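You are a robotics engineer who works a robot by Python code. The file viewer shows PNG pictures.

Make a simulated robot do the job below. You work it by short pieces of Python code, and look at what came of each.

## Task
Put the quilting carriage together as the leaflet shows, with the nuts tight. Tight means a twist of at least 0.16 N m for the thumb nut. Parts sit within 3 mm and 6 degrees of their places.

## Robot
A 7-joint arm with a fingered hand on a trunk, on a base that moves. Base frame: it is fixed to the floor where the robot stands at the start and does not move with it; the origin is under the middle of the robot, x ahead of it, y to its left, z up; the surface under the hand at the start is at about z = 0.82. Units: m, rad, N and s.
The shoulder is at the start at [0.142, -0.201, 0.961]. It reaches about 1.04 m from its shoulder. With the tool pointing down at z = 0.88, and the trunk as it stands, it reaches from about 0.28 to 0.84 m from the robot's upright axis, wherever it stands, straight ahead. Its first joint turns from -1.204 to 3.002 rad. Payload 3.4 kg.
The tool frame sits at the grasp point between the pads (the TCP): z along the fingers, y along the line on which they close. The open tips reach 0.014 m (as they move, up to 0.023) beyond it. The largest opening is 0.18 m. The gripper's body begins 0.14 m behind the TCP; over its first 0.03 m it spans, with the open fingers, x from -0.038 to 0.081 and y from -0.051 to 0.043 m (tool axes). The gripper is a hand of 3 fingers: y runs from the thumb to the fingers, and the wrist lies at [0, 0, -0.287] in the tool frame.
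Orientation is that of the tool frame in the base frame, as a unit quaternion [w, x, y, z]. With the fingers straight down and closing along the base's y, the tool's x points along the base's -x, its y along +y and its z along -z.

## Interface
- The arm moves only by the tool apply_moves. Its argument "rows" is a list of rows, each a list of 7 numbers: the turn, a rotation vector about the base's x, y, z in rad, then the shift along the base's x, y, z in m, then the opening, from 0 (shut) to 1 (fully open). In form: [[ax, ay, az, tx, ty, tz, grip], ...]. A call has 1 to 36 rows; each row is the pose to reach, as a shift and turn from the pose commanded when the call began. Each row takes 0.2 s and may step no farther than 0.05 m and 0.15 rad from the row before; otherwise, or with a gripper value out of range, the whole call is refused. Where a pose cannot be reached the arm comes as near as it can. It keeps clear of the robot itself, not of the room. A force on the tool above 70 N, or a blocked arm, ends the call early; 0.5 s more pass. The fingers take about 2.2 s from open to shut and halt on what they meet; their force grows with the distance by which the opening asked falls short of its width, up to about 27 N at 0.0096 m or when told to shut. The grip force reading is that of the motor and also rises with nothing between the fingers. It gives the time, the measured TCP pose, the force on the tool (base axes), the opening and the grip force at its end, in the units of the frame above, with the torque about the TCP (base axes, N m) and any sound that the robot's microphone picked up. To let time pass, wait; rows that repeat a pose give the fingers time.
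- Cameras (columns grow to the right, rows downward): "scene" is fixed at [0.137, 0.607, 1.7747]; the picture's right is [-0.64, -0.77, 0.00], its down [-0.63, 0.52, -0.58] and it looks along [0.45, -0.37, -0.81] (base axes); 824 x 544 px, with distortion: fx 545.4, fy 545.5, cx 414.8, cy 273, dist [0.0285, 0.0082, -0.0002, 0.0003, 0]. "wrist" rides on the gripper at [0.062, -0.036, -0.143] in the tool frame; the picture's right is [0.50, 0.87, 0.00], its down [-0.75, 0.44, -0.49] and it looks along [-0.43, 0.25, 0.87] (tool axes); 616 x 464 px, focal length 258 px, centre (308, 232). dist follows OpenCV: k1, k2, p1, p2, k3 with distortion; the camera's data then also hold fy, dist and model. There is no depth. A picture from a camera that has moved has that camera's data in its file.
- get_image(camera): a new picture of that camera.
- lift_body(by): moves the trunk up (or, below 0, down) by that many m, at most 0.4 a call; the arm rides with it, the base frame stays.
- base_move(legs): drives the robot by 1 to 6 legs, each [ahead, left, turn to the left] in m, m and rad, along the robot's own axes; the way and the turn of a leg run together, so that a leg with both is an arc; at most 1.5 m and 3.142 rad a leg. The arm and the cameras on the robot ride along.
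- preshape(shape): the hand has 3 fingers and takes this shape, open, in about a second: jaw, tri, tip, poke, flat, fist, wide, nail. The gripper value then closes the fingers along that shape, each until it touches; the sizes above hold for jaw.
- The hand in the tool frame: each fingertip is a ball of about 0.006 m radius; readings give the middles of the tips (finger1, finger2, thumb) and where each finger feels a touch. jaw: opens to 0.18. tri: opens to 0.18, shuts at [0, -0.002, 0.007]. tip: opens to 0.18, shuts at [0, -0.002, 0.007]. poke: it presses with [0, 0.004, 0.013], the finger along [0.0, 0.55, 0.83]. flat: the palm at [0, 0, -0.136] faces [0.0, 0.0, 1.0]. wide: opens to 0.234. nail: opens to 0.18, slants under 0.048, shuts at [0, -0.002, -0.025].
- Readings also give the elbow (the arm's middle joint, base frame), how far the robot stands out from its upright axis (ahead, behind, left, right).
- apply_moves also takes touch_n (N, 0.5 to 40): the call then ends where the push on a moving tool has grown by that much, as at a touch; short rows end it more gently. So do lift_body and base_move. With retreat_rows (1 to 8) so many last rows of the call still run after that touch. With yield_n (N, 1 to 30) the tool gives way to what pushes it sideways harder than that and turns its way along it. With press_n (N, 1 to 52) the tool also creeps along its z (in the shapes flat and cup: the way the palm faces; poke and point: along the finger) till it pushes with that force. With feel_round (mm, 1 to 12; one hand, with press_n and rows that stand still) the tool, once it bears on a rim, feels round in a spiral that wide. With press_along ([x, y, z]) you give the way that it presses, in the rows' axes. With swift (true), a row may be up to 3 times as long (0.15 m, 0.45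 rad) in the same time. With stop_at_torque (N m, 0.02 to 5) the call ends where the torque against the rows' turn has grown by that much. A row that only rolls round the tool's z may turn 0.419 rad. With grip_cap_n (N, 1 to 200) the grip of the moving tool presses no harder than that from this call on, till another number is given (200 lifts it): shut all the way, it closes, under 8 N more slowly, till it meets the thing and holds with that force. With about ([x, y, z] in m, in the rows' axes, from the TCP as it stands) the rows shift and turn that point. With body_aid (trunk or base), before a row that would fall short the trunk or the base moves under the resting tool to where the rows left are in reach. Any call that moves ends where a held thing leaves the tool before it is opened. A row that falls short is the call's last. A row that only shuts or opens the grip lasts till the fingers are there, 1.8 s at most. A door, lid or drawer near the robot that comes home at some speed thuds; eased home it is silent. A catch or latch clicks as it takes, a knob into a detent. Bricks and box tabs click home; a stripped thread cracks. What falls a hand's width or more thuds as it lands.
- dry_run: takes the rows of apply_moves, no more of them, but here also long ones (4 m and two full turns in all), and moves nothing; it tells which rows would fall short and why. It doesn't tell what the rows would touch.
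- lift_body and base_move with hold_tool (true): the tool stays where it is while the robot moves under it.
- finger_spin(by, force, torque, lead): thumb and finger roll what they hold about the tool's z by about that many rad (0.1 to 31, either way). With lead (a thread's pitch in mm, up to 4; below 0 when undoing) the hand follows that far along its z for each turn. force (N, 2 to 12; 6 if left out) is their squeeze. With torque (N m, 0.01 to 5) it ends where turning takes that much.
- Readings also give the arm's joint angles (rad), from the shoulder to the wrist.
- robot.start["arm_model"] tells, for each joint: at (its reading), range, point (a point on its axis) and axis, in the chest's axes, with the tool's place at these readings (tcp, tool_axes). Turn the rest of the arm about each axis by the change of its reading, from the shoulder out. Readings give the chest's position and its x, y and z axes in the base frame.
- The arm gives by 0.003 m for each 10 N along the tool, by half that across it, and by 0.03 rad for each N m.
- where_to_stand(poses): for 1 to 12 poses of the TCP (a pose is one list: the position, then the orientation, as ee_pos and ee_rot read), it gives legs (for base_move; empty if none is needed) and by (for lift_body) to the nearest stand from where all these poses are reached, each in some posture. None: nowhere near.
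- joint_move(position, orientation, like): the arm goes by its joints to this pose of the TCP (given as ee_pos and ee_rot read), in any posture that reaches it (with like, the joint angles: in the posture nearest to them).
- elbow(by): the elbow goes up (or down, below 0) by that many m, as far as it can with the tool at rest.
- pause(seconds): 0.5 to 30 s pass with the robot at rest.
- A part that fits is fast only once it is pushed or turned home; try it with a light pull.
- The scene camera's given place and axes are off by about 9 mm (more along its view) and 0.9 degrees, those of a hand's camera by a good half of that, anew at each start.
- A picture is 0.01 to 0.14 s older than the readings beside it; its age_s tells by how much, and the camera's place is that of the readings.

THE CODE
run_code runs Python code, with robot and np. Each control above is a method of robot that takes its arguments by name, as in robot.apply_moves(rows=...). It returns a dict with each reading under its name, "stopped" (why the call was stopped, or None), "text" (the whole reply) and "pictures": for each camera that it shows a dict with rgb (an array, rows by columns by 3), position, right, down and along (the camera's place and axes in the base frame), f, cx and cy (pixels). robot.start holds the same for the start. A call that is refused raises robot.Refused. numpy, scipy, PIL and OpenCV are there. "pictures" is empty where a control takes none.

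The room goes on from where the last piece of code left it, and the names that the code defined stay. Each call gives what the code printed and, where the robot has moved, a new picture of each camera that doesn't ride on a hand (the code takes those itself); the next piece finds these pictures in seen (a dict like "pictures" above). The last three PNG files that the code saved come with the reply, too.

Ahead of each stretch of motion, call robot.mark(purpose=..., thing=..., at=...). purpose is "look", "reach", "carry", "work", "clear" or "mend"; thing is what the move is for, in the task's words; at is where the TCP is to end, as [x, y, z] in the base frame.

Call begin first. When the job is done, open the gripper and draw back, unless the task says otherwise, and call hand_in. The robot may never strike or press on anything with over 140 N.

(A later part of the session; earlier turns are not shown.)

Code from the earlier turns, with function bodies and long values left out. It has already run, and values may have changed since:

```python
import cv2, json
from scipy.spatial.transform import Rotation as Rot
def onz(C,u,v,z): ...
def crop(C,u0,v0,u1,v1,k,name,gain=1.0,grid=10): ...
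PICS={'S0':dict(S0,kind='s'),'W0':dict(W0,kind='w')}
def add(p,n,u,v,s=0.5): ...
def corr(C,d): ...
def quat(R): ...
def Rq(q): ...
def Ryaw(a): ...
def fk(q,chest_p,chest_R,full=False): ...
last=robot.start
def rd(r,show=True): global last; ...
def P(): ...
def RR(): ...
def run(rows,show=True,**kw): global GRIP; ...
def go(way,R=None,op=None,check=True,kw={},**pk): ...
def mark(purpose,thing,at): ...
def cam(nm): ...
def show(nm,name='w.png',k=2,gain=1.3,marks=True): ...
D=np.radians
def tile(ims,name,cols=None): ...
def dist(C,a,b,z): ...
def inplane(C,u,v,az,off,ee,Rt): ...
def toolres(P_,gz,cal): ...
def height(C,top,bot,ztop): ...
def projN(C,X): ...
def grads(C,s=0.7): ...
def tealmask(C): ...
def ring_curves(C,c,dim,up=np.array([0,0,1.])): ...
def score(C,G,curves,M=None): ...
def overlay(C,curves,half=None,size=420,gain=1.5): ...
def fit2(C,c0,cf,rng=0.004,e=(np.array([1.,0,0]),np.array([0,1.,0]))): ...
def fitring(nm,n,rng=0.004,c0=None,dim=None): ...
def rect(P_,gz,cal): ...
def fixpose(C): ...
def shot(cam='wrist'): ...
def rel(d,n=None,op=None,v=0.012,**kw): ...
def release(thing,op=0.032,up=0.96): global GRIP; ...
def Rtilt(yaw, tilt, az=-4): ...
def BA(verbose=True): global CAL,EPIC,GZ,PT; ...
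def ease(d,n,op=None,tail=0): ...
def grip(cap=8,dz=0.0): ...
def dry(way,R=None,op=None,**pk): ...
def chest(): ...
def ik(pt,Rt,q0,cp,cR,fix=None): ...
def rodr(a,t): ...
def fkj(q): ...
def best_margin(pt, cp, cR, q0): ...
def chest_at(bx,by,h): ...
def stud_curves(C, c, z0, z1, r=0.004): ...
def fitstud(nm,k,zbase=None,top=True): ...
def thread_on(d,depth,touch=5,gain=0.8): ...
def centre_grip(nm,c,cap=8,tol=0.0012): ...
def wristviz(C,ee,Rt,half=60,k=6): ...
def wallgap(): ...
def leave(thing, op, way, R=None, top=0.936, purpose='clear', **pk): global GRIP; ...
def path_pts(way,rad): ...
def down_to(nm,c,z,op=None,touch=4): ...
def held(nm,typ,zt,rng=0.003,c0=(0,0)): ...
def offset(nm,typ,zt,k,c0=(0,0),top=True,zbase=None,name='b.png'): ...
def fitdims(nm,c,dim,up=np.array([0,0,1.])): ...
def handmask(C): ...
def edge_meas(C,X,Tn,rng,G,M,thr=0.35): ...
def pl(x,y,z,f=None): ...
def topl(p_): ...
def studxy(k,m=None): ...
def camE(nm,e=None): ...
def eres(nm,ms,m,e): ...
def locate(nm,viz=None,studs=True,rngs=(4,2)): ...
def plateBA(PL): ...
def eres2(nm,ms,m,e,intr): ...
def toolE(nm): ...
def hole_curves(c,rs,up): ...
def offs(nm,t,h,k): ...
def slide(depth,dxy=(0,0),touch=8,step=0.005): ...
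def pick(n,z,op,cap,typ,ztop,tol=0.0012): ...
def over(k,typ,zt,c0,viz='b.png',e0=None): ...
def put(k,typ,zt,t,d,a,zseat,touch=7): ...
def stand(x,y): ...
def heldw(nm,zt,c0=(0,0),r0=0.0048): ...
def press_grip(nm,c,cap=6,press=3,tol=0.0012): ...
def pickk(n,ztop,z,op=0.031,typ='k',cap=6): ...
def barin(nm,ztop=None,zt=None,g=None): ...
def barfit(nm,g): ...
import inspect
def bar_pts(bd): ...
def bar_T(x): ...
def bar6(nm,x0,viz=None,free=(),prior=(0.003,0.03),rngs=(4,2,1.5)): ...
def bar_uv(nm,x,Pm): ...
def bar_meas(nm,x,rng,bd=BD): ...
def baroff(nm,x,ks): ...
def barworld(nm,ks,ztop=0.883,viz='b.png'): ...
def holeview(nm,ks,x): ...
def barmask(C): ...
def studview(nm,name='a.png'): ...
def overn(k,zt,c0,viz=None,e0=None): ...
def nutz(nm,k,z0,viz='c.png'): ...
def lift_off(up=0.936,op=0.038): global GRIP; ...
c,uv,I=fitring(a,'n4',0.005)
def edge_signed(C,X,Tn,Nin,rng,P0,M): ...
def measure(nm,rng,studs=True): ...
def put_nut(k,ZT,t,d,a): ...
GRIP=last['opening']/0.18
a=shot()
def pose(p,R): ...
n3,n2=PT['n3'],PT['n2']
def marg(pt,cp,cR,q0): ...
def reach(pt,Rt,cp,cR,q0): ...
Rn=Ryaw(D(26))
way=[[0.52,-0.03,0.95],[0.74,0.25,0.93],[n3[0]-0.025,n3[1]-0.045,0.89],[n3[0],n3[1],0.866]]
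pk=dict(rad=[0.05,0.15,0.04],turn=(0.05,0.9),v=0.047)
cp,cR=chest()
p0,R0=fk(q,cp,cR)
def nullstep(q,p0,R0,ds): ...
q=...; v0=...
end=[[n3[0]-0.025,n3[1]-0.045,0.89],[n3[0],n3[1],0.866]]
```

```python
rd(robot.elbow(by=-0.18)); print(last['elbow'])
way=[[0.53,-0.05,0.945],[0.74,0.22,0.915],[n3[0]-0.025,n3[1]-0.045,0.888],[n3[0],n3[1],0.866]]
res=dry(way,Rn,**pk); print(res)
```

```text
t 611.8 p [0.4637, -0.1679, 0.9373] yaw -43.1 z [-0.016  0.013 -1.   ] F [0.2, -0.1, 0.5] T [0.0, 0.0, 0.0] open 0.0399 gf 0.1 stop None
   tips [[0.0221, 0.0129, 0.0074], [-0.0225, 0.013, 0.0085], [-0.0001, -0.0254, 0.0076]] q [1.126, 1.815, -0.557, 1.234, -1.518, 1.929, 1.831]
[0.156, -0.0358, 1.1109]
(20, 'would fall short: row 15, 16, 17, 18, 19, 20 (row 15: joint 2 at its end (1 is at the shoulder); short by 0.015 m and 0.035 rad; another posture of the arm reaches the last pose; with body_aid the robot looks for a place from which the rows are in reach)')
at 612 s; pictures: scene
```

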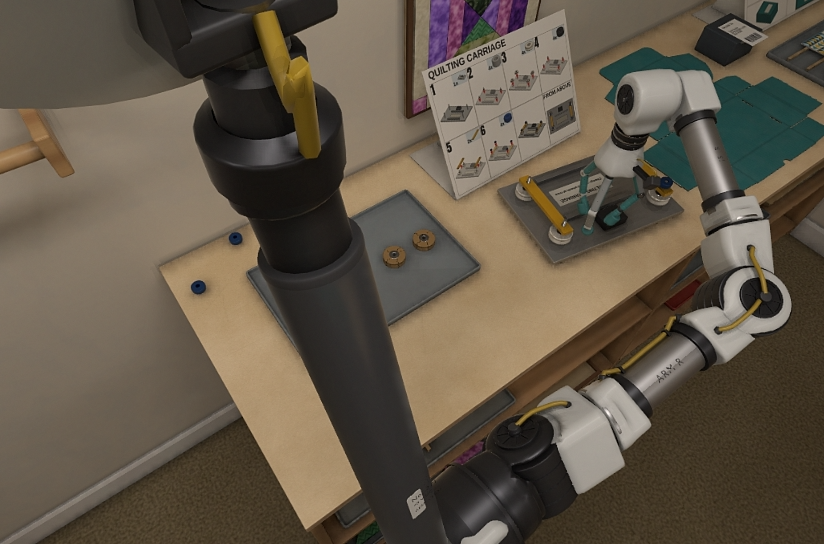

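```python
cands=([[0.62,-0.13,0.94],[0.72,0.10,0.92]],[[0.60,-0.10,0.938],[0.76,0.12,0.89]],[[0.66,-0.13,0.938],[0.72,0.0,0.92],[0.82,0.2,0.89]],[[0.56,-0.09,0.937],[0.66,0.0,0.88],[0.80,0.22,0.88]],[[0.64,-0.17,0.938],[0.69,-0.02,0.90],[0.82,0.2,0.88]])
for w0 in cands:
    for tn in((0.05,0.9),(0.5,0.95)):
        print(w0,tn,dry(w0+end,Rn,rad=0.05,turn=tn,v=0.047)[1][:110])
```

```text
[[0.62, -0.13, 0.94], [0.72, 0.1, 0.92]] (0.05, 0.9) would fall short: row 16, 17, 18, 19, 20, 21 (row 16: joint 2 at its end (1 is at the shoulder); short by 0.02
[[0.62, -0.13, 0.94], [0.72, 0.1, 0.92]] (0.5, 0.95) would fall short: row 21, 22, 23, 24, 25, 26, 27 (row 21: joint 2 at its end (1 is at the shoulder); short by 
[[0.6, -0.1, 0.938], [0.76, 0.12, 0.89]] (0.05, 0.9) would fall short: row 16, 17, 18, 19, 20, 21 (row 16: joint 2 at its end (1 is at the shoulder); short by 0.03
[[0.6, -0.1, 0.938], [0.76, 0.12, 0.89]] (0.5, 0.95) would fall short: row 20, 21, 22, 23, 24, 25, 26, 27 (row 20: joint 2 at its end (1 is at the shoulder); short
[[0.66, -0.13, 0.938], [0.72, 0.0, 0.92], [0.82, 0.2, 0.89]] (0.05, 0.9) would fall short: row 16, 17, 18, 19, 20, 21, 22 (row 16: joint 2 at its end (1 is at the shoulder); short by 
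[[0.66, -0.13, 0.938], [0.72, 0.0, 0.92], [0.82, 0.2, 0.89]] (0.5, 0.95) would fall short: row 20, 21, 22, 23, 24, 25, 26, 27 (row 20: joint 2 at its end (1 is at the shoulder); short
[[0.56, -0.09, 0.937], [0.66, 0.0, 0.88], [0.8, 0.22, 0.88]] (0.05, 0.9) would fall short: row 16, 17, 18, 19, 20, 21 (row 16: joint 2 at its end (1 is at the shoulder); short by 0.03
[[0.56, -0.09, 0.937], [0.66, 0.0, 0.88], [0.8, 0.22, 0.88]] (0.5, 0.95) would fall short: row 20, 21, 22, 23, 24, 25, 26, 27 (row 20: joint 2 at its end (1 is at the shoulder); short
[[0.64, -0.17, 0.938], [0.69, -0.02, 0.9], [0.82, 0.2, 0.88]] (0.05, 0.9) would fall short: row 17, 18, 19, 20, 21, 22 (row 17: joint 2 at its end (1 is at the shoulder); short by 0.04
[[0.64, -0.17, 0.938], [0.69, -0.02, 0.9], [0.82, 0.2, 0.88]] (0.5, 0.95) would fall short: row 20, 21, 22, 23, 24, 25, 26, 27 (row 20: joint 2 at its end (1 is at the shoulder); short
at 612 s; pictures: scene
```

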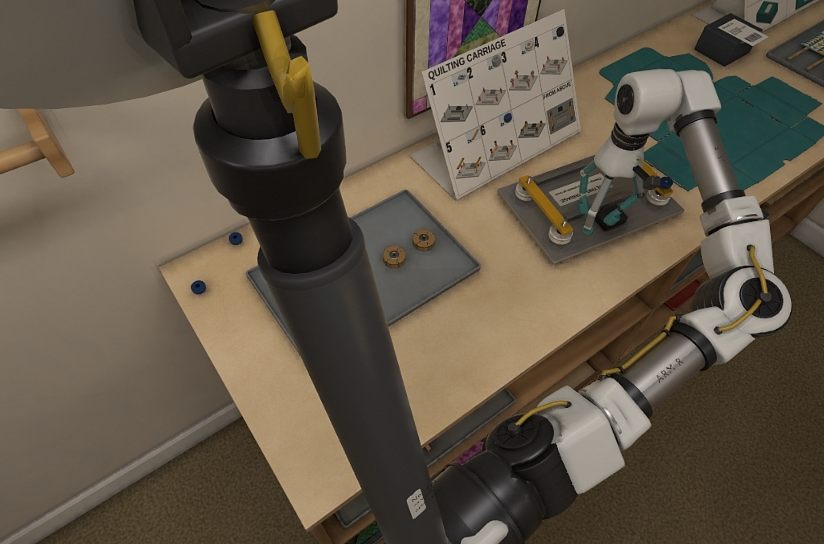

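```python
cp,cR=chest(); q0=np.array(last['joint angles']); dP=P()-fk(q0,cp,cR)[0]; print(dP)
def jsim(pt,Rt,like,fix):
    q1,e=ik(np.array(pt)-dP,Rt,np.array(like),cp,cR,fix); print('target',pt,np.round(q1,2),round(e,4))
    for u in np.linspace(0,1,9):
        p_,R_,ps,ax=fk(q0+(q1-q0)*u,cp,cR,True); print('  ',np.round(p_+dP,3),'tilt',round(np.degrees(np.arccos(-R_[2,2])),1),'elbow',np.round(ps[3],2),'wrist',np.round(ps[5],2))
    return q1
qa=jsim([n3[0]-0.02,n3[1]-0.03,0.92],Rn,[2.0,0.1,-1.6,0.6,-1.5,1.7,1.5],(2,-1.55))
qb=jsim([0.66,0.10,0.96],Ryaw(D(-5)),[1.9,1.0,-1.4,1.4,-1.6,1.9,1.8],(2,-1.3))
qc=jsim([0.56,-0.02,0.95],Ryaw(D(-20)),[1.9,1.3,-1.4,1.4,-1.6,1.9,1.8],(0,1.75))
```

```text
[ 0.0041 -0.0031 -0.0041]
target [np.float64(0.88271539359247), np.float64(0.4954122923477776), 0.92] [ 2.08  0.07 -1.55  0.44 -1.51  1.8   1.49] 0.0
   [ 0.464 -0.168  0.937] tilt 0.9 elbow [ 0.15 -0.04  1.11] wrist [ 0.46 -0.17  1.23]
   [ 0.538 -0.126  0.866] tilt 10.2 elbow [ 0.21 -0.05  1.05] wrist [ 0.53 -0.17  1.15]
   [ 0.618 -0.06   0.817] tilt 17.4 elbow [ 0.29 -0.04  1.01] wrist [ 0.62 -0.14  1.1 ]
   [0.696 0.024 0.792] tilt 21.8 elbow [ 0.36 -0.01  0.99] wrist [ 0.71 -0.08  1.06]
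   [0.763 0.12  0.788] tilt 23.2 elbow [0.44 0.04 0.99] wrist [0.79 0.01 1.06]
   [0.815 0.219 0.804] tilt 21.5 elbow [0.5  0.1  1.01] wrist [0.85 0.12 1.07]
   [0.852 0.317 0.833] tilt 16.9 elbow [0.54 0.18 1.04] wrist [0.89 0.25 1.11]
   [0.874 0.41  0.873] tilt 9.6 elbow [0.57 0.26 1.09] wrist [0.9  0.37 1.16]
code147:5: RuntimeWarning: invalid value encountered in arccos
  p_,R_,ps,ax=fk(q0+(q1-q0)*u,cp,cR,True); print('  ',np.round(p_+dP,3),'tilt',round(np.degrees(np.arccos(-R_[2,2])),1),'elbow',np.round(ps[3],2),'wrist',np.round(ps[5],2))
   [0.883 0.495 0.92 ] tilt nan elbow [0.57 0.34 1.13] wrist [0.88 0.5  1.21]
target [0.66, 0.1, 0.96] [ 2.07  1.18 -1.3   1.41 -1.55  2.07  2.65] 0.0
   [ 0.464 -0.168  0.937] tilt 0.9 elbow [ 0.15 -0.04  1.11] wrist [ 0.46 -0.17  1.23]
   [ 0.489 -0.14   0.913] tilt 4.1 elbow [ 0.17 -0.04  1.08] wrist [ 0.49 -0.16  1.2 ]
   [ 0.517 -0.109  0.897] tilt 6.7 elbow [ 0.19 -0.05  1.06] wrist [ 0.52 -0.14  1.19]
   [ 0.546 -0.074  0.89 ] tilt 8.4 elbow [ 0.22 -0.05  1.05] wrist [ 0.55 -0.11  1.18]
   [ 0.575 -0.038  0.891] tilt 9.0 elbow [ 0.25 -0.04  1.04] wrist [ 0.58 -0.08  1.18]
   [ 0.602 -0.002  0.9  ] tilt 8.6 elbow [ 0.28 -0.04  1.04] wrist [ 0.61 -0.04  1.19]
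   [0.626 0.034 0.915] tilt 7.0 elbow [ 0.31 -0.03  1.05] wrist [0.63 0.   1.2 ]
   [0.645 0.068 0.935] tilt 4.4 elbow [ 0.34 -0.02  1.06] wrist [0.65 0.05 1.23]
   [0.66 0.1  0.96] tilt 0.9 elbow [ 0.36 -0.01  1.08] wrist [0.66 0.1  1.25]
target [0.56, -0.02, 0.95] [ 1.75  1.47 -0.9   1.46 -1.64  2.15  2.64] 0.0
   [ 0.464 -0.168  0.937] tilt 0.9 elbow [ 0.15 -0.04  1.11] wrist [ 0.46 -0.17  1.23]
   [ 0.474 -0.15   0.929] tilt 2.1 elbow [ 0.16 -0.04  1.09] wrist [ 0.47 -0.16  1.22]
   [ 0.486 -0.132  0.923] tilt 3.2 elbow [ 0.17 -0.05  1.08] wrist [ 0.49 -0.14  1.21]
   [ 0.499 -0.113  0.92 ] tilt 3.8 elbow [ 0.18 -0.05  1.07] wrist [ 0.5  -0.13  1.21]
   [ 0.512 -0.094  0.921] tilt 4.1 elbow [ 0.2  -0.05  1.06] wrist [ 0.51 -0.11  1.21]
   [ 0.525 -0.075  0.924] tilt 4.0 elbow [ 0.21 -0.05  1.05] wrist [ 0.53 -0.09  1.21]
   [ 0.537 -0.057  0.93 ] tilt 3.4 elbow [ 0.23 -0.05  1.05] wrist [ 0.54 -0.07  1.22]
   [ 0.549 -0.038  0.939] tilt 2.3 elbow [ 0.24 -0.04  1.05] wrist [ 0.55 -0.05  1.23]
   [ 0.56 -0.02  0.95] tilt 0.9 elbow [ 0.26 -0.04  1.05] wrist [ 0.56 -0.02  1.24]
at 612 s; pictures: none, as the robot has not moved
```

```python
from scipy.spatial.transform import Slerp
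def plan2(way,keys,op=None,v=0.045,rad=0.05,w=0.12,acc=3,nmin=2):
    p0,R0_=P(),RR(); pp=path_pts([p0]+list(way),rad); s=np.r_[0,np.cumsum(np.linalg.norm(np.diff(pp,axis=0),axis=1))]; L=s[-1]
    ks=[0]+[k_[0] for k_ in keys]; Rs=[R0_]+[k_[1] for k_ in keys]
    if ks[-1]<1: ks.append(1.0); Rs.append(Rs[-1])
    sl=Slerp(ks,Rot.from_matrix(Rs)); g1=GRIP if op is None else op/0.18
    for n in range(nmin,37):
        wt=np.array([min(1,(i+1)/acc,(n-i)/acc) for i in range(n)]); u=np.clip(np.cumsum(wt)/wt.sum(),0,1); Ru=sl(np.r_[0,u])
        if np.max(np.diff(np.r_[0,u]))*L<=v and np.max((Ru[1:]*Ru[:-1].inv()).magnitude())<=w: break
    return [[float(x) for x in [*Rot.from_matrix(Ru[i+1].as_matrix()@R0_.T).as_rotvec(),*(np.array([np.interp(u[i]*L,s,pp[:,k]) for k in range(3)])-p0),GRIP+(g1-GRIP)*u[i]]] for i in range(n)]
def dry2(rows): return len(rows),robot.dry_run(rows=rows)['text'].split('\n')[0][:130]
for tilt in(15,25):
  for az in(-30,-70,0):
    for w0 in([[0.56,-0.12,0.945],[0.74,0.15,0.915]],[[0.50,-0.20,0.94],[0.62,-0.14,0.945],[0.74,0.15,0.915]]):
        print(tilt,az,len(w0),dry2(plan2(w0+end,[(0.08,Rtilt(-43,tilt,az)),(0.3,Rtilt(-25,tilt,az)),(0.9,Rn)])))
```

```text
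15 -30 2 (36, 'every row is in reach')
15 -30 3 (36, 'every row is in reach')
15 -70 2 (36, 'every row is in reach')
15 -70 3 (36, 'every row is in reach')
15 0 2 (36, 'every row is in reach')
15 0 3 (36, 'every row is in reach')
25 -30 2 (36, 'every row is in reach')
25 -30 3 (36, 'every row is in reach')
25 -70 2 (36, 'every row is in reach')
25 -70 3 (36, 'every row is in reach')
25 0 2 (36, 'every row is in reach')
25 0 3 (36, 'every row is in reach')
at 612 s; pictures: scene
```

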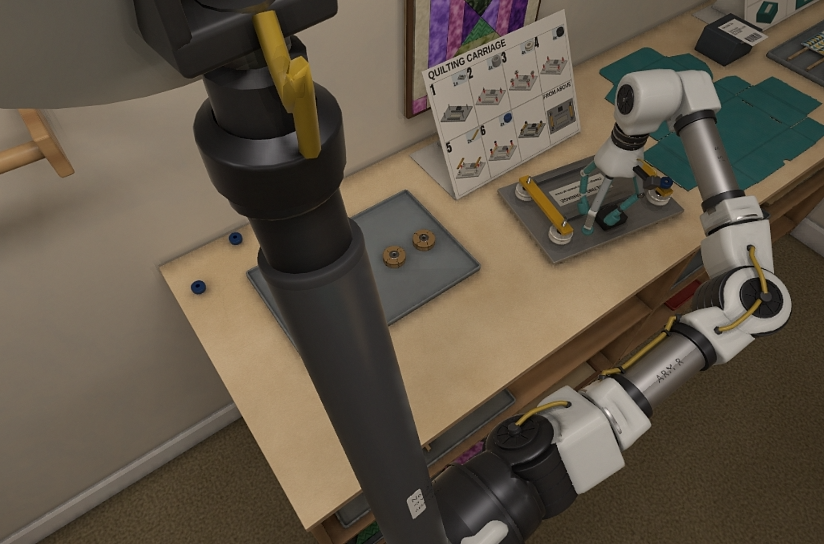

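```python
best=None
for tilt,k1 in((8,0.1),(12,0.12),(15,0.12),(15,0.08)):
    rows=plan2([[0.56,-0.10,0.947],[0.74,0.17,0.915]]+end,[(k1,Rtilt(-41,tilt,-30)),(0.35,Rtilt(-22,tilt,-30)),(0.92,Rn)],v=0.046,w=0.135)
    res=dry2(rows); print(tilt,k1,res)
    if res[1].startswith('every'):
        if best is not None or tilt>=12: best=rows; break
        best=rows
assert best is not None
print(len(best))
mark('reach','thumb nut',[n3[0],n3[1],0.838])
run(best); print(last['elbow'],wallgap())
a=shot(); show(a,'w.png',marks=False)
c,uv,I=fitring(a,'n3',0.005); I.save('a.png')
```

```text
8 0.1 (36, 'every row is in reach')
12 0.12 (36, 'every row is in reach')
36
Traceback (most recent call last):
  File "code149", line 11, in <module>
    run(best); print(last['elbow'],wallgap())
    ~~~^^^^^^
  File "code7", line 43, in run
    r=robot.apply_moves(rows=rows,**kw); GRIP=rows[-1][6]; return rd(r,show)
Refused: row 3 steps farther than a row can; nothing moved
at 612 s; pictures: scene
```

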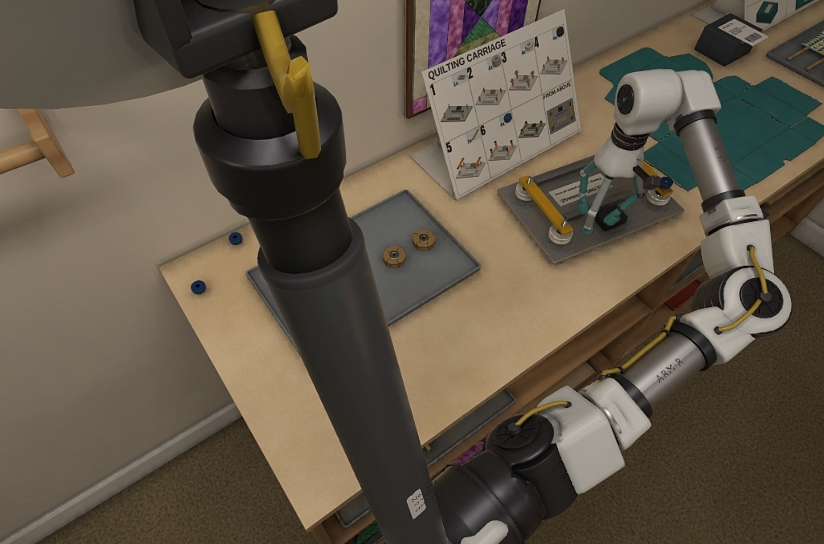

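```python
print(np.round(np.array(best)[:8],3)); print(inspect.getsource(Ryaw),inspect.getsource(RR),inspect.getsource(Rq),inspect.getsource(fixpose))
print(np.round(RR(),3),np.round(Rtilt(-41,12,-30),3),np.round(Rn,3))
```

```text
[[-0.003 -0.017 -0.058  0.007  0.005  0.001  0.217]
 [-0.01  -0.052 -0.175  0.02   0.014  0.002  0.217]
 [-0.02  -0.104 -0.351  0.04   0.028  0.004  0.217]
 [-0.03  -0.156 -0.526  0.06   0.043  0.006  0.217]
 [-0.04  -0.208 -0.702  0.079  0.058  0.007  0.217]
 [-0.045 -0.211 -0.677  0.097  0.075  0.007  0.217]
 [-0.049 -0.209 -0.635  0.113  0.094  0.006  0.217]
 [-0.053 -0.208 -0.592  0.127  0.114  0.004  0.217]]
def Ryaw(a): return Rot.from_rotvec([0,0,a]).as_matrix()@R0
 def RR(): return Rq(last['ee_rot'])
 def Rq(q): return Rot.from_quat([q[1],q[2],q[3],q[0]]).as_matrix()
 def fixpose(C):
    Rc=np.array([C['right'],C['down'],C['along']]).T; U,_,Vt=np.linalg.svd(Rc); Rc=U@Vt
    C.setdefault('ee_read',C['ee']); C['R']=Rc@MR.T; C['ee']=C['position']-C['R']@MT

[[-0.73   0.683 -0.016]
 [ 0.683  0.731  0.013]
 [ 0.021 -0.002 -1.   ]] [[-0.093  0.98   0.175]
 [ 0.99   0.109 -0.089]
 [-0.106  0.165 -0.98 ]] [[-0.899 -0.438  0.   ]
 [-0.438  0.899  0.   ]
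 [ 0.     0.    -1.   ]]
at 612 s; pictures: none, as the robot has not moved
```

```python
R0=np.diag([-1.,1.,-1.]); assert np.allclose(Ryaw(D(26)),Rn)
import dis,types
def gl(code):
    s={i.argval for i in dis.get_instructions(code) if i.opname=='LOAD_GLOBAL'}
    for c_ in code.co_consts:
        if isinstance(c_,types.CodeType): s|=gl(c_)
    return s
use={}
for n_,v_ in list(globals().items()):
    if inspect.isfunction(v_) and v_.__module__==run.__module__:
        for g_ in gl(v_.__code__):
            if g_ in globals() and not callable(globals()[g_]) and not inspect.ismodule(globals()[g_]): use.setdefault(g_,[]).append(n_)
print({k_:v_[:3] for k_,v_ in use.items()})
for tilt,k1 in((8,0.1),(12,0.12),(16,0.12),(22,0.15)):
  for az in(-30,-70):
    rows=plan2([[0.56,-0.10,0.947],[0.74,0.17,0.915]]+end,[(k1,Rtilt(-41,tilt,az)),(0.35,Rtilt(-22,tilt,az)),(0.92,Rn)],v=0.046,w=0.135)
    print(tilt,k1,az,dry2(rows))
```

```text
{'OBS': ['add', 'BA'], 'PICS': ['BA', 'shot', 'cam'], 'GP': ['BA'], 'PT': ['BA', 'show', 'fitring'], 'CAL': ['BA', 'cam', 'camE'], 'EXTRA': ['BA'], 'GZ': ['BA', 'stud_curves', 'fitstud'], 'GRP': ['BA'], 'R0': ['Ryaw'], 'AM': ['fk', 'fkj'], 'LOG': ['rd'], 'last': ['P', 'RR', '_shot'], 'GRIP': ['plan', 'rel', 'ease'], 'robot': ['run', 'go', 'mark'], 'TOOLOBS': ['toolres'], 'DIM': ['fitring', 'held', 'offset'], 'UPT': ['held', 'offset', 'heldw'], 'MT': ['fixpose'], 'MR': ['fixpose'], 'NP': ['_shot'], 'HC': ['down_to', 'centre_grip', 'pick'], 'Am': ['fkj'], 'Pm': ['fkj'], 'RG': ['best_margin'], 'WN': ['wallgap'], 'WP': ['wallgap'], 'FR': ['pl', 'topl', 'measure'], 'SG': ['studxy'], 'MP': ['studxy', 'measure', 'locate'], 'ZLO': ['measure'], 'BIAS': ['measure'], 'USEB': ['measure'], 'EP': ['locate', 'plateBA'], 'Y0': ['barin'], 'BD': ['bar6'], 'HN':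 ['overn'], 'NUTS': ['barmask'], 'cR': ['nullstep', 'jsim'], 'cp': ['nullstep', 'jsim'], 'q0': ['jsim'], 'dP': ['jsim']}
8 0.1 -30 (21, 'every row is in reach')
8 0.1 -70 (21, 'would fall short: row 16, 17, 18, 19, 20, 21 (row 16: joint 2 at its end (1 is at the shoulder); short by 0.026 m and 0.052 rad; a')
12 0.12 -30 (21, 'every row is in reach')
12 0.12 -70 (21, 'would fall short: row 16, 17, 18, 19, 20, 21 (row 16: joint 2 at its end (1 is at the shoulder); short by 0.026 m and 0.052 rad; a')
16 0.12 -30 (21, 'every row is in reach')
16 0.12 -70 (21, 'every row is in reach')
22 0.15 -30 (23, 'every row is in reach')
22 0.15 -70 (22, 'would fall short: row 17, 18, 19, 20, 21, 22 (row 17: joint 2 at its end (1 is at the shoulder); short by 0.035 m and 0.07 rad; an')
at 612 s; pictures: scene
```

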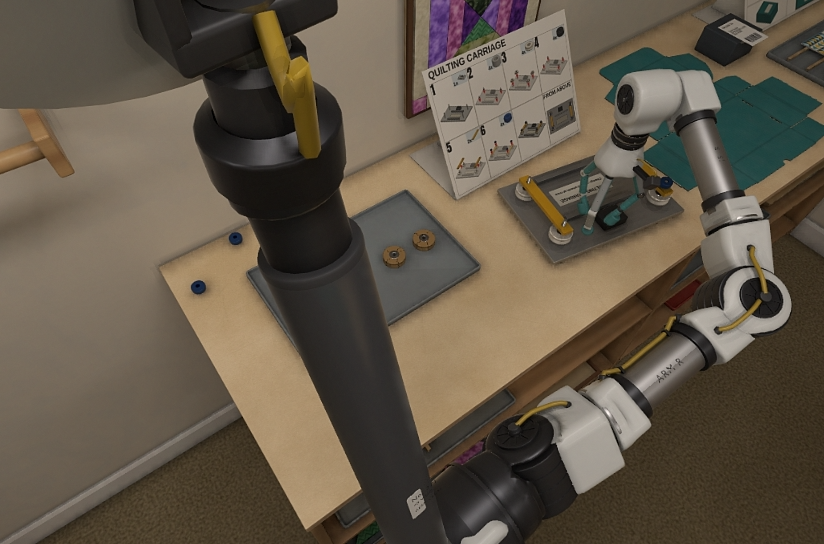

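```python
rows=plan2([[0.56,-0.10,0.95],[0.74,0.17,0.915]]+end,[(0.12,Rtilt(-41,14,-30)),(0.35,Rtilt(-22,14,-30)),(0.92,Rn)],v=0.044,w=0.125)
res=dry2(rows); print(res); assert res[1].startswith('every')
mark('reach','thumb nut',[n3[0],n3[1],0.838])
run(rows); print(last['elbow'],wallgap())
a=shot(); show(a,'w.png',marks=False)
c,uv,I=fitring(a,'n3',0.005); I.save('a.png')
```

```text
(22, 'every row is in reach')
t 616.8 p [0.9059, 0.5236, 0.8658] yaw 26.0 z [-0.002 -0.    -1.   ] F [-0.2, 0.0, -0.8] T [0.01, 0.0, 0.0] open 0.0399 gf 0.0 stop None
   tips [[0.0221, 0.0129, 0.0074], [-0.0225, 0.013, 0.0085], [-0.0001, -0.0254, 0.0076]] q [1.986, -0.058, -1.344, 0.236, -1.756, 1.754, 1.405]
   > joints allow a turn about the tool's z of: [1.571, -4.363]
[0.5728, 0.3965, 1.0978] ([0.0825, 0.0324], array([-0.28,  0.96, -0.01]))
W137 n3 [0.9036 0.5276 0.8353] d [0.9 2.2] px [311.3 204.1]
at 617 s; pictures: scene, w.png, a.png
```

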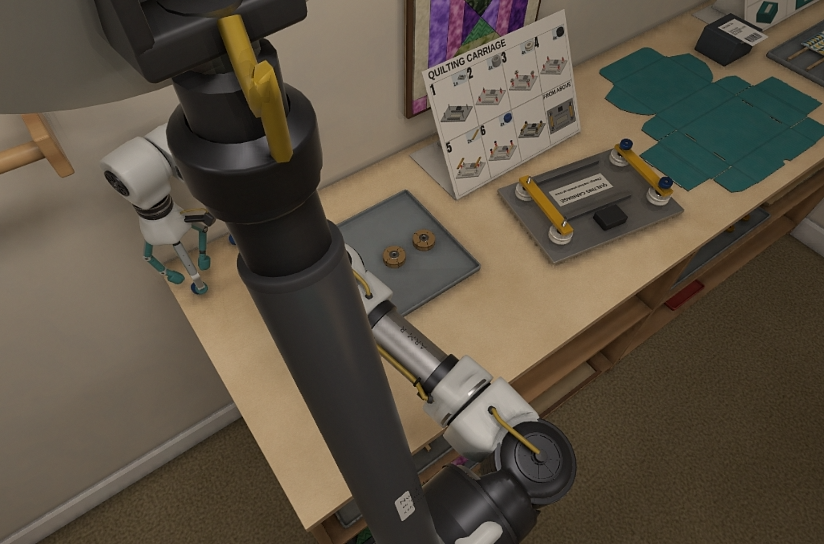

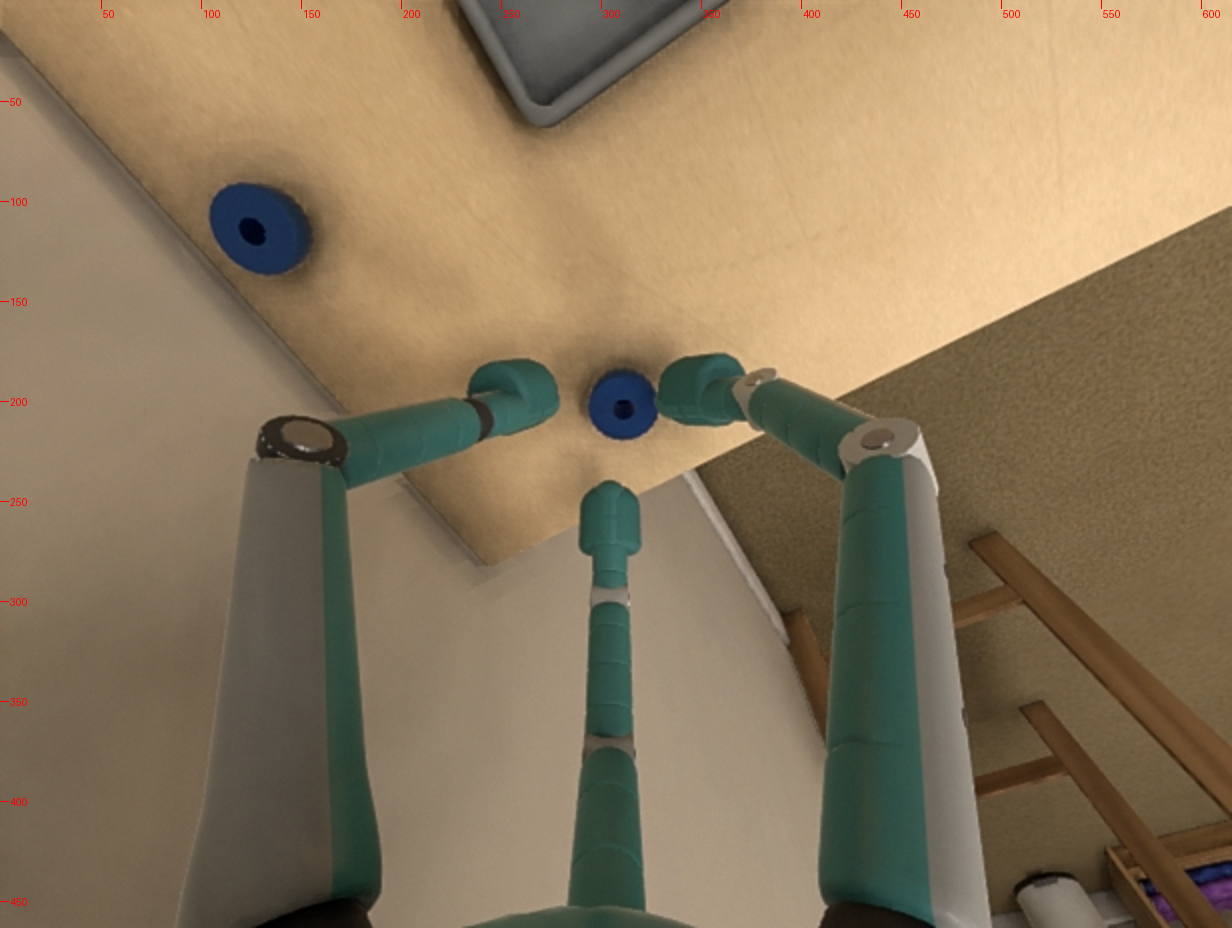

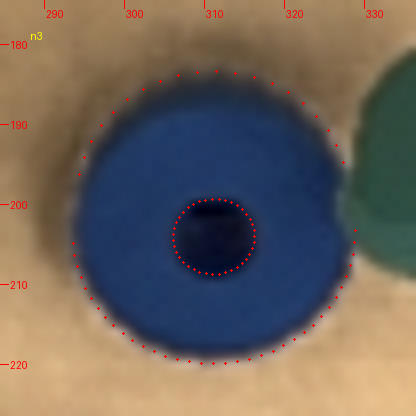

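```python
c2_,uv2,I2=fitring(a,'n2',0.005); N2=c2_.copy()
Ca=cam(a)
for uv in[(30,47),(80,106),(130,162),(225,265)]:
    w_=onz(Ca,*uv,0.82); print(uv,w_,'wall model',round(1.018+0.0788*(w_[1]-0.56),4))
t,ZT=pick('n3',0.8375,0.037,6,'n',0.8353); print(ZT)
k='B'; S=studxy(k); RT=Ryaw(D(15)); T=S-(RT@t)[:2]
p=P(); way=[p+[-0.012,-0.008,0.04],[0.82,0.25,0.905],[0.70,-0.02,0.945],[T[0]+0.008,T[1]+0.035,0.944],[T[0],T[1],0.934]]
pk=dict(rad=[0.02,0.1,0.06,0.015],turn=(0.1,0.9),v=0.046)
print(dry(way,RT,**pk))
```

```text
W137 n2 [0.9697 0.4053 0.8353] d [0.5 2.9] px [126.2 115.3]
(30, 47) [0.9955 0.3408 0.82  ] wall model 1.0007
(80, 106) [1.0003 0.3788 0.82  ] wall model 1.0037
(130, 162) [1.0042 0.4237 0.82  ] wall model 1.0073
(225, 265) [1.0117 0.5389 0.82  ] wall model 1.0163
W138 n3 [0.9037 0.5275 0.8353] d [1.  2.1] px [311.2 204.2]
down by [-0.0044  0.0032 -0.0292]
t 619.1 p [0.8997, 0.5283, 0.8372] yaw 26.0 z [-0.001 -0.002 -1.   ] F [-0.4, 0.3, -0.8] T [0.02, 0.01, -0.03] open 0.0372 gf 0.1 stop None
   tips [[0.0223, 0.0124, 0.0073], [-0.0223, 0.0127, 0.0072], [-0.0004, -0.0261, 0.0068]] q [1.93, 0.009, -1.349, 0.398, -1.751, 1.73, 1.497]
   > joints allow a turn about the tool's z of: [1.396, -4.363]
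W139 n3 [0.9017 0.5277 0.8353] d [-2.   0.2] px [300.6 220.5]
off centre [-0.3 -2.5]
t 620.4 p [0.9015, 0.5271, 0.8366] yaw 25.8 z [-0.002 -0.    -1.   ] F [0.9, -0.2, 0.0] T [0.0, 0.0, -0.01] open 0.0241 gf 4.2 stop None
   tips [[0.0159, 0.0102, 0.0067], [-0.0167, 0.0105, 0.0077], [-0.0003, -0.0183, 0.0073]] q [1.93, 0.009, -1.349, 0.391, -1.751, 1.728, 1.491]
   > touch: [[0.013, 0.0071, 0.0071], [-0.0127, 0.0079, 0.008], [0.0013, -0.0141, 0.0072]]
   > joints allow a turn about the tool's z of: [1.396, -4.363]
W140 held top centre, tool [-1.12  1.26  1.62] px [304.3 222.3]
0.0016201918440309493
(20, 'every row is in reach')
at 620 s; pictures: scene, a.png
```

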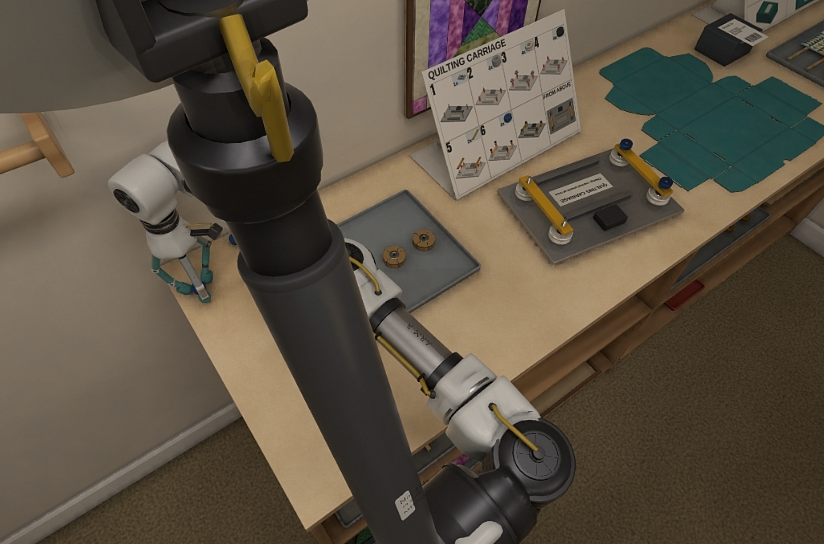

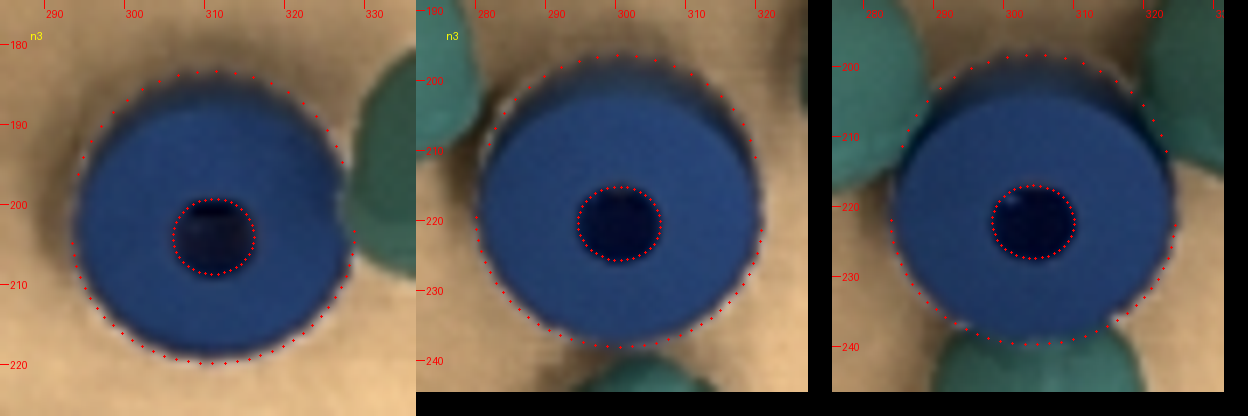

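```python
mark('carry','thumb nut',[T[0],T[1],0.91])
go(way,RT,**pk); print(last['elbow'])
USEB=False
a,t,d=overn(k,ZT,t,viz='b.png')
```

```text
t 625.7 p [0.6469, -0.18, 0.9338] yaw 15.3 z [ 0.  0. -1.] F [-0.5, 0.2, -0.5] T [0.0, -0.01, -0.03] open 0.0241 gf 3.7 stop None
   tips [[0.0166, 0.0093, 0.0074], [-0.0143, 0.0091, 0.0084], [-0.0003, -0.0183, 0.0073]] q [2.19, 1.201, -1.391, 0.637, -1.92, 1.957, 0.675]
   > touch: [[0.0138, 0.0073, 0.007], [-0.0129, 0.0067, 0.0079], [0.0004, -0.014, 0.0067]]
   > joints allow a turn about the tool's z of: [2.269, -3.665]
[0.3501, -0.0067, 1.1064]
[-0.3  0.5 -0.9  4.9  5.3  0.8] (160, 0.12119426487639906, {'ef': 38, 'en': 13, 'el': 39, 'l0': 17, 'l1': 25, 'l2': 16})
W141 held top centre, tool [-1.45  1.08  1.62] px [303.8 222.6]
W141 stud B offset mm [  0.17   0.86 -14.45] tool z [-0.0063 -0.0006 -1.    ]
at 626 s; pictures: scene, b.png, c.png, a.png
```

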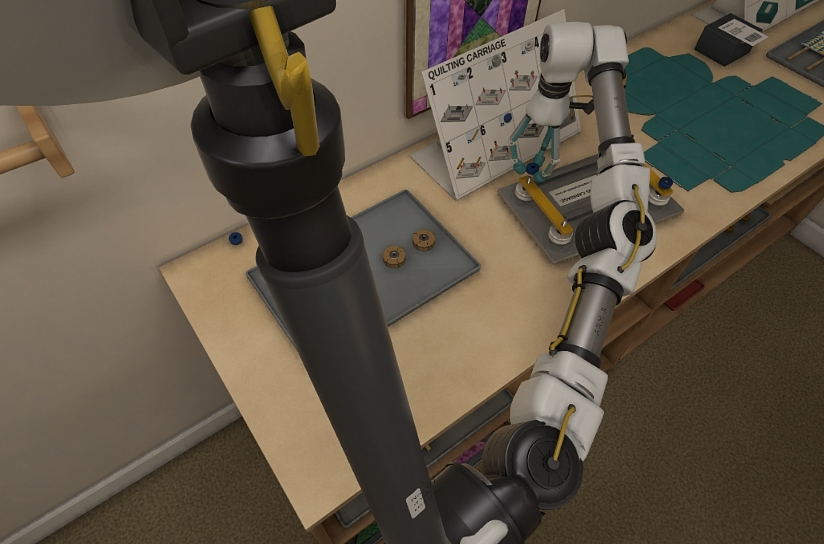

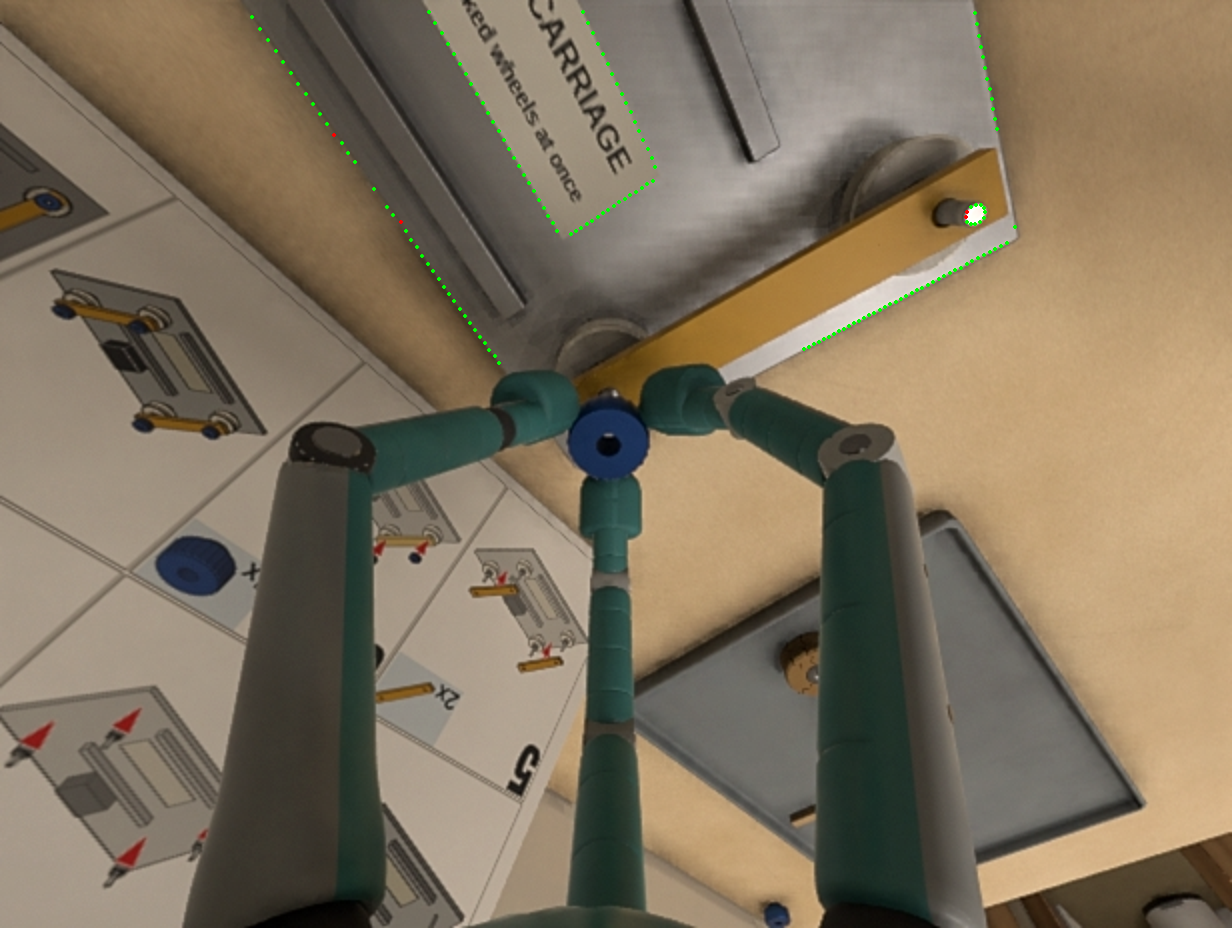

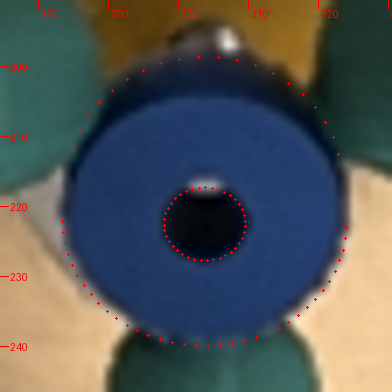

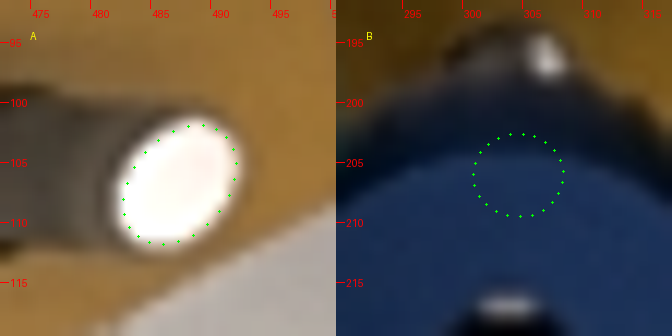

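```python
run(ease([d[0]*0.5,d[1]*0.5,d[2]+0.003],2))
a,t,d=overn(k,ZT,t,e0=PICS[a]['e'])
def seat_nut(d,gain=0.6):
    dx,dy=[float(x*gain) if abs(x)>0.0004 else 0.0 for x in d[:2]]; z0=-d[2]
    zs=[z for z in(0.0008,z0,z0+0.002,z0+0.004,z0+0.007,z0+0.010,z0+0.0125)]
    return run([[0,0,0,dx,dy,float(-z),GRIP] for z in zs],touch_n=4)
if np.linalg.norm(d[:2])<0.0015:
    seat_nut(d); a,t,d=overn(k,ZT,t,e0=PICS[a]['e'])
```

```text
t 626.5 p [0.6457, -0.1788, 0.9226] yaw 15.4 z [-0.002 -0.    -1.   ] F [-0.1, 0.2, 0.0] T [0.02, 0.0, -0.03] open 0.0241 gf 4.4 stop None
   tips [[0.0166, 0.0093, 0.0074], [-0.0143, 0.0091, 0.0084], [-0.0003, -0.0183, 0.0073]] q [2.159, 1.222, -1.388, 0.67, -1.897, 1.939, 0.693]
   > touch: [[0.0123, 0.0065, 0.0068], [-0.0124, 0.0073, 0.0067], [0.0014, -0.0139, 0.0074]]
   > joints allow a turn about the tool's z of: [2.269, -3.665]
[-1.  -1.  -0.  -0.4  6.4  2.9] (153, 0.12467652058154949, {'ef': 40, 'en': 12, 'el': 35, 'l0': 15, 'l1': 23, 'l2': 16})
W142 held top centre, tool [-1.47  1.12  1.62] px [303.8 222.6]
W142 stud B offset mm [ 0.55 -0.53 -2.96] tool z [-0.0035  0.004  -1.    ]
t 628.5 p [0.6463, -0.1788, 0.9072] yaw 15.4 z [ 0.  0. -1.] F [0.6, -1.0, 2.7] T [0.0, -0.02, -0.01] open 0.0248 gf 5.9 stop None
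   tips [[0.0166, 0.0093, 0.0074], [-0.0156, 0.0087, 0.0064], [0.0001, -0.0194, 0.0076]] q [2.121, 1.237, -1.382, 0.691, -1.873, 1.915, 0.705]
   > touch: [[0.0117, 0.0057, 0.0073], [-0.0117, 0.007, 0.0074], [0.0001, -0.0151, 0.0065]]
   > joints allow a turn about the tool's z of: [2.269, -3.665]
[-0.8 -1.1 -0.5 -2.2  7.5  2.7] (150, 0.12142161866243717, {'ef': 42, 'en': 9, 'el': 35, 'l0': 14, 'l1': 22, 'l2': 16})
W143 held top centre, tool [-1.87  0.73  1.62] px [303.  222.8]
W143 stud B offset mm [-0.66 -0.54 11.24] tool z [-0.0018  0.0042 -1.    ]
at 629 s; pictures: scene, c.png, a.png
```

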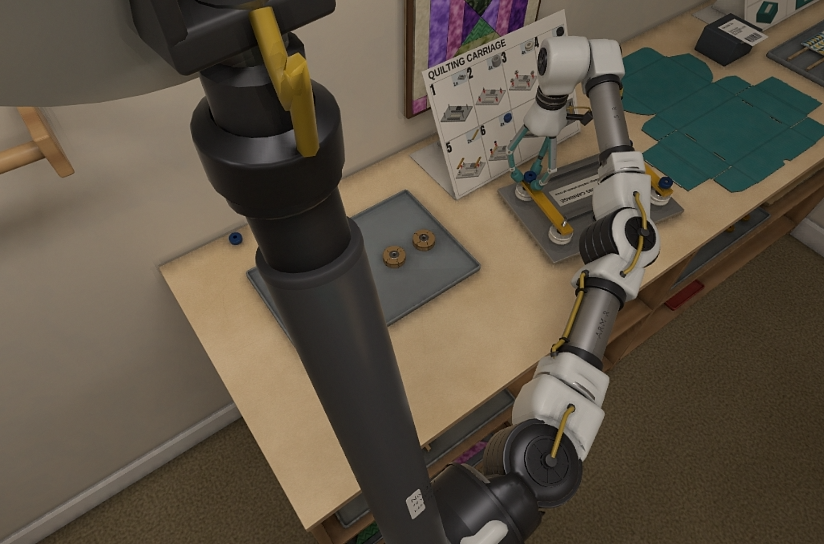

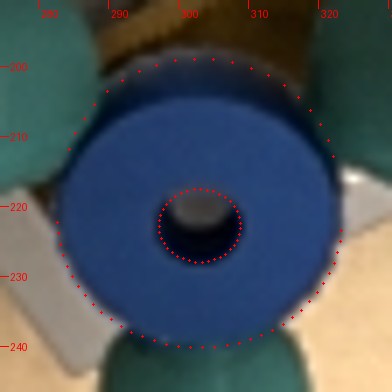

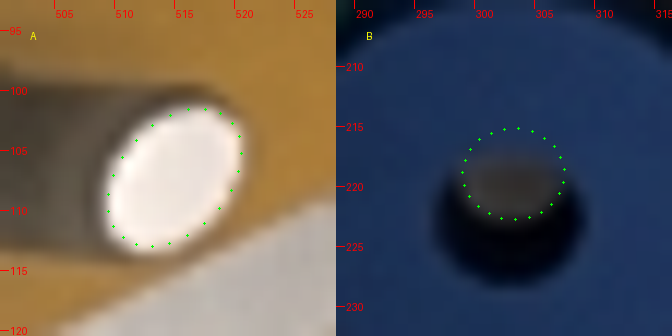

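```python
mark('work','thumb nut',P()-[0,0,0.003])
run([[0,0,0,0,0,0,0.033/0.18],[0,0,0,0,0,0.0035,0.033/0.18]])
r=rd(robot.finger_spin(by=31,torque=0.24,lead=0.5)); GRIP=last['opening']/0.18; print(last['elbow'])
a=shot(); PICS[a]['hold']=28; o=locate(a,None,rngs=(4,2,2)); print(np.round(o[0]*1000,1),o[1:])
z2=nutz(a,'B',0.9035)[2]; studview(a)
```

```text
t 630.0 p [0.6457, -0.179, 0.9111] yaw 15.4 z [-0.     0.002 -1.   ] F [0.3, 0.9, 0.0] T [0.03, 0.05, 0.01] open 0.033 gf 0.0 stop None
   tips [[0.0201, 0.0118, 0.0072], [-0.0204, 0.011, 0.0075], [0.0006, -0.0232, 0.0071]] q [2.128, 1.239, -1.382, 0.693, -1.876, 1.922, 0.705]
   > joints allow a turn about the tool's z of: [2.269, -3.665]
t 691.9 p [0.6477, -0.1804, 0.9059] yaw -94.8 z [-0.011  0.    -1.   ] F [0.0, -0.6, -0.7] T [-0.01, 0.0, 0.0] open 0.0371 gf 0.1 stop None
   tips [[0.0212, 0.013, 0.0072], [-0.0215, 0.0127, 0.0063], [-0.0007, -0.025, 0.0071]] q [1.859, 1.192, -0.848, 0.695, -2.185, 2.021, 2.581]
   > mean force: [-0.45, -0.01, -0.49]
   > fingers rolled: 17.628
   > strokes: 7
[0.3612, -0.0055, 1.0676]
[-1.  -0.4  0.5  1.6 -2.2 -1.1] (162, 0.13490108866605277, {'ef': 49, 'en': 72, 'er': 5, 'l1': 30})
W144 nut top on axis z 0.9110 miss mm [-1.61 -0.63] in tool [ 1.8 -1.8 -5. ] ee [ 0.6472 -0.1811  0.906 ]
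at 692 s; pictures: scene, c.png, a.png
```

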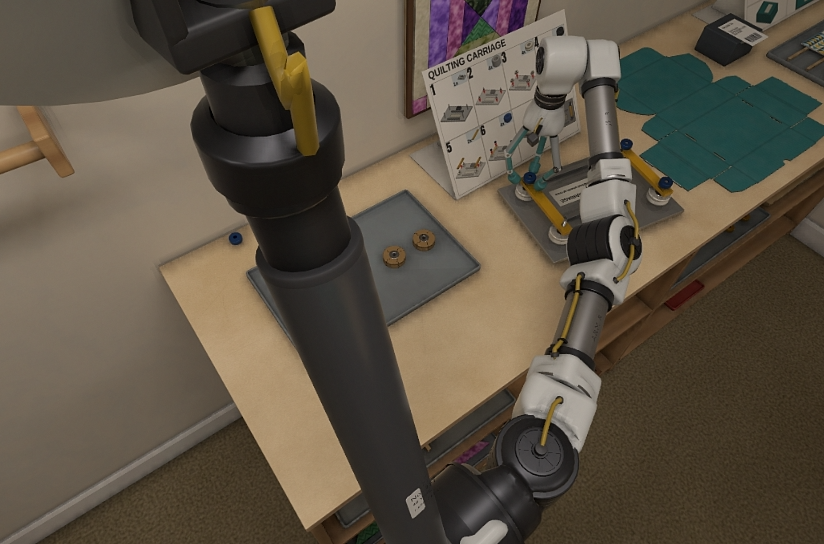

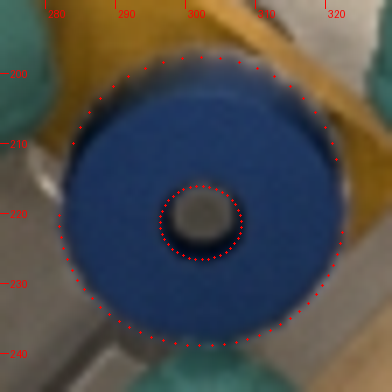

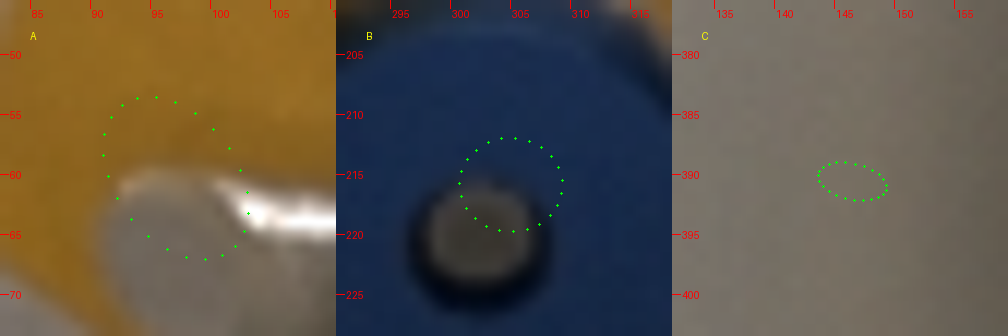

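```python
s=shot('scene')
scn=[n_ for n_ in PICS if PICS[n_]['kind']==PICS[s]['kind']]; print(scn[-8:])
ref='S113' if 'S113' in PICS else scn[-3]
def shift(n1_,n2_,box):
    u0,v0,u1,v1=box; A_=cv2.cvtColor(PICS[n1_]['rgb'],cv2.COLOR_RGB2GRAY)[v0:v1,u0:u1].astype(np.float32); B_=cv2.cvtColor(PICS[n2_]['rgb'],cv2.COLOR_RGB2GRAY)[v0:v1,u0:u1].astype(np.float32)
    Wm=np.eye(2,3,dtype=np.float32); cc,Wm=cv2.findTransformECC(A_,B_,Wm,cv2.MOTION_TRANSLATION); return np.round(Wm[:,2],2),round(cc,3)
for box in[(492,183,512,203),(672,200,692,222),(544,250,564,270),(396,182,416,202)]: print(box,shift(ref,s,box))
tile([crop(PICS[ref],480,130,700,280,4,None,1.2,0),crop(PICS[s],480,130,700,280,4,None,1.2,0)],'a.png')
o=locate(a,'b.png',rngs=(4,2,2)); print(last['text'])
```

```text
['S4', 'S28', 'S93', 'S100', 'S102', 'S113', 'S135', 'S145']
(492, 183, 512, 203) (array([ 0.37, -0.6 ], dtype=float32), 0.928)
(672, 200, 692, 222) (array([-0.65, -0.68], dtype=float32), 0.993)
(544, 250, 564, 270) (array([1.12, 0.55], dtype=float32), 0.927)
(396, 182, 416, 202) (array([ 0., -0.], dtype=float32), 1.0)
t: 691.9
ee_pos: [0.6477, -0.1804, 0.9059]
ee_rot: [-0.004, 0.736, 0.677, -0.004]
force: [0.0, -0.6, -0.7]
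mean force: [-0.45, -0.01, -0.49]
wrist_torque: [-0.01, 0.0, 0.0]
opening: 0.0371
grip_force: 0.1
shape: tip
fingertips: [[0.0212, 0.013, 0.0072], [-0.0215, 0.0127, 0.0063], [-0.0007, -0.025, 0.0071]]
joint angles: [1.859, 1.192, -0.848, 0.695, -2.185, 2.021, 2.581]
elbow: [0.3612, -0.0055, 1.0676]
trunk travel left (down, up): [-0.152, 0.391]
robot x, y, heading: [0.0981, 0.5424, -0.001]
stands out: [0.609, 0.269, 0.257, 0.83]
chest position: [0.1825, 0.5368, 1.0453]
chest axes: [[0.9618, -0.0022, -0.2737], [0.0042, 1.0, 0.007], [0.2737, -0.0079, 0.9618]]
fingers rolled: 17.628
strokes: 7
at 692 s; pictures: a.png, b.png
```

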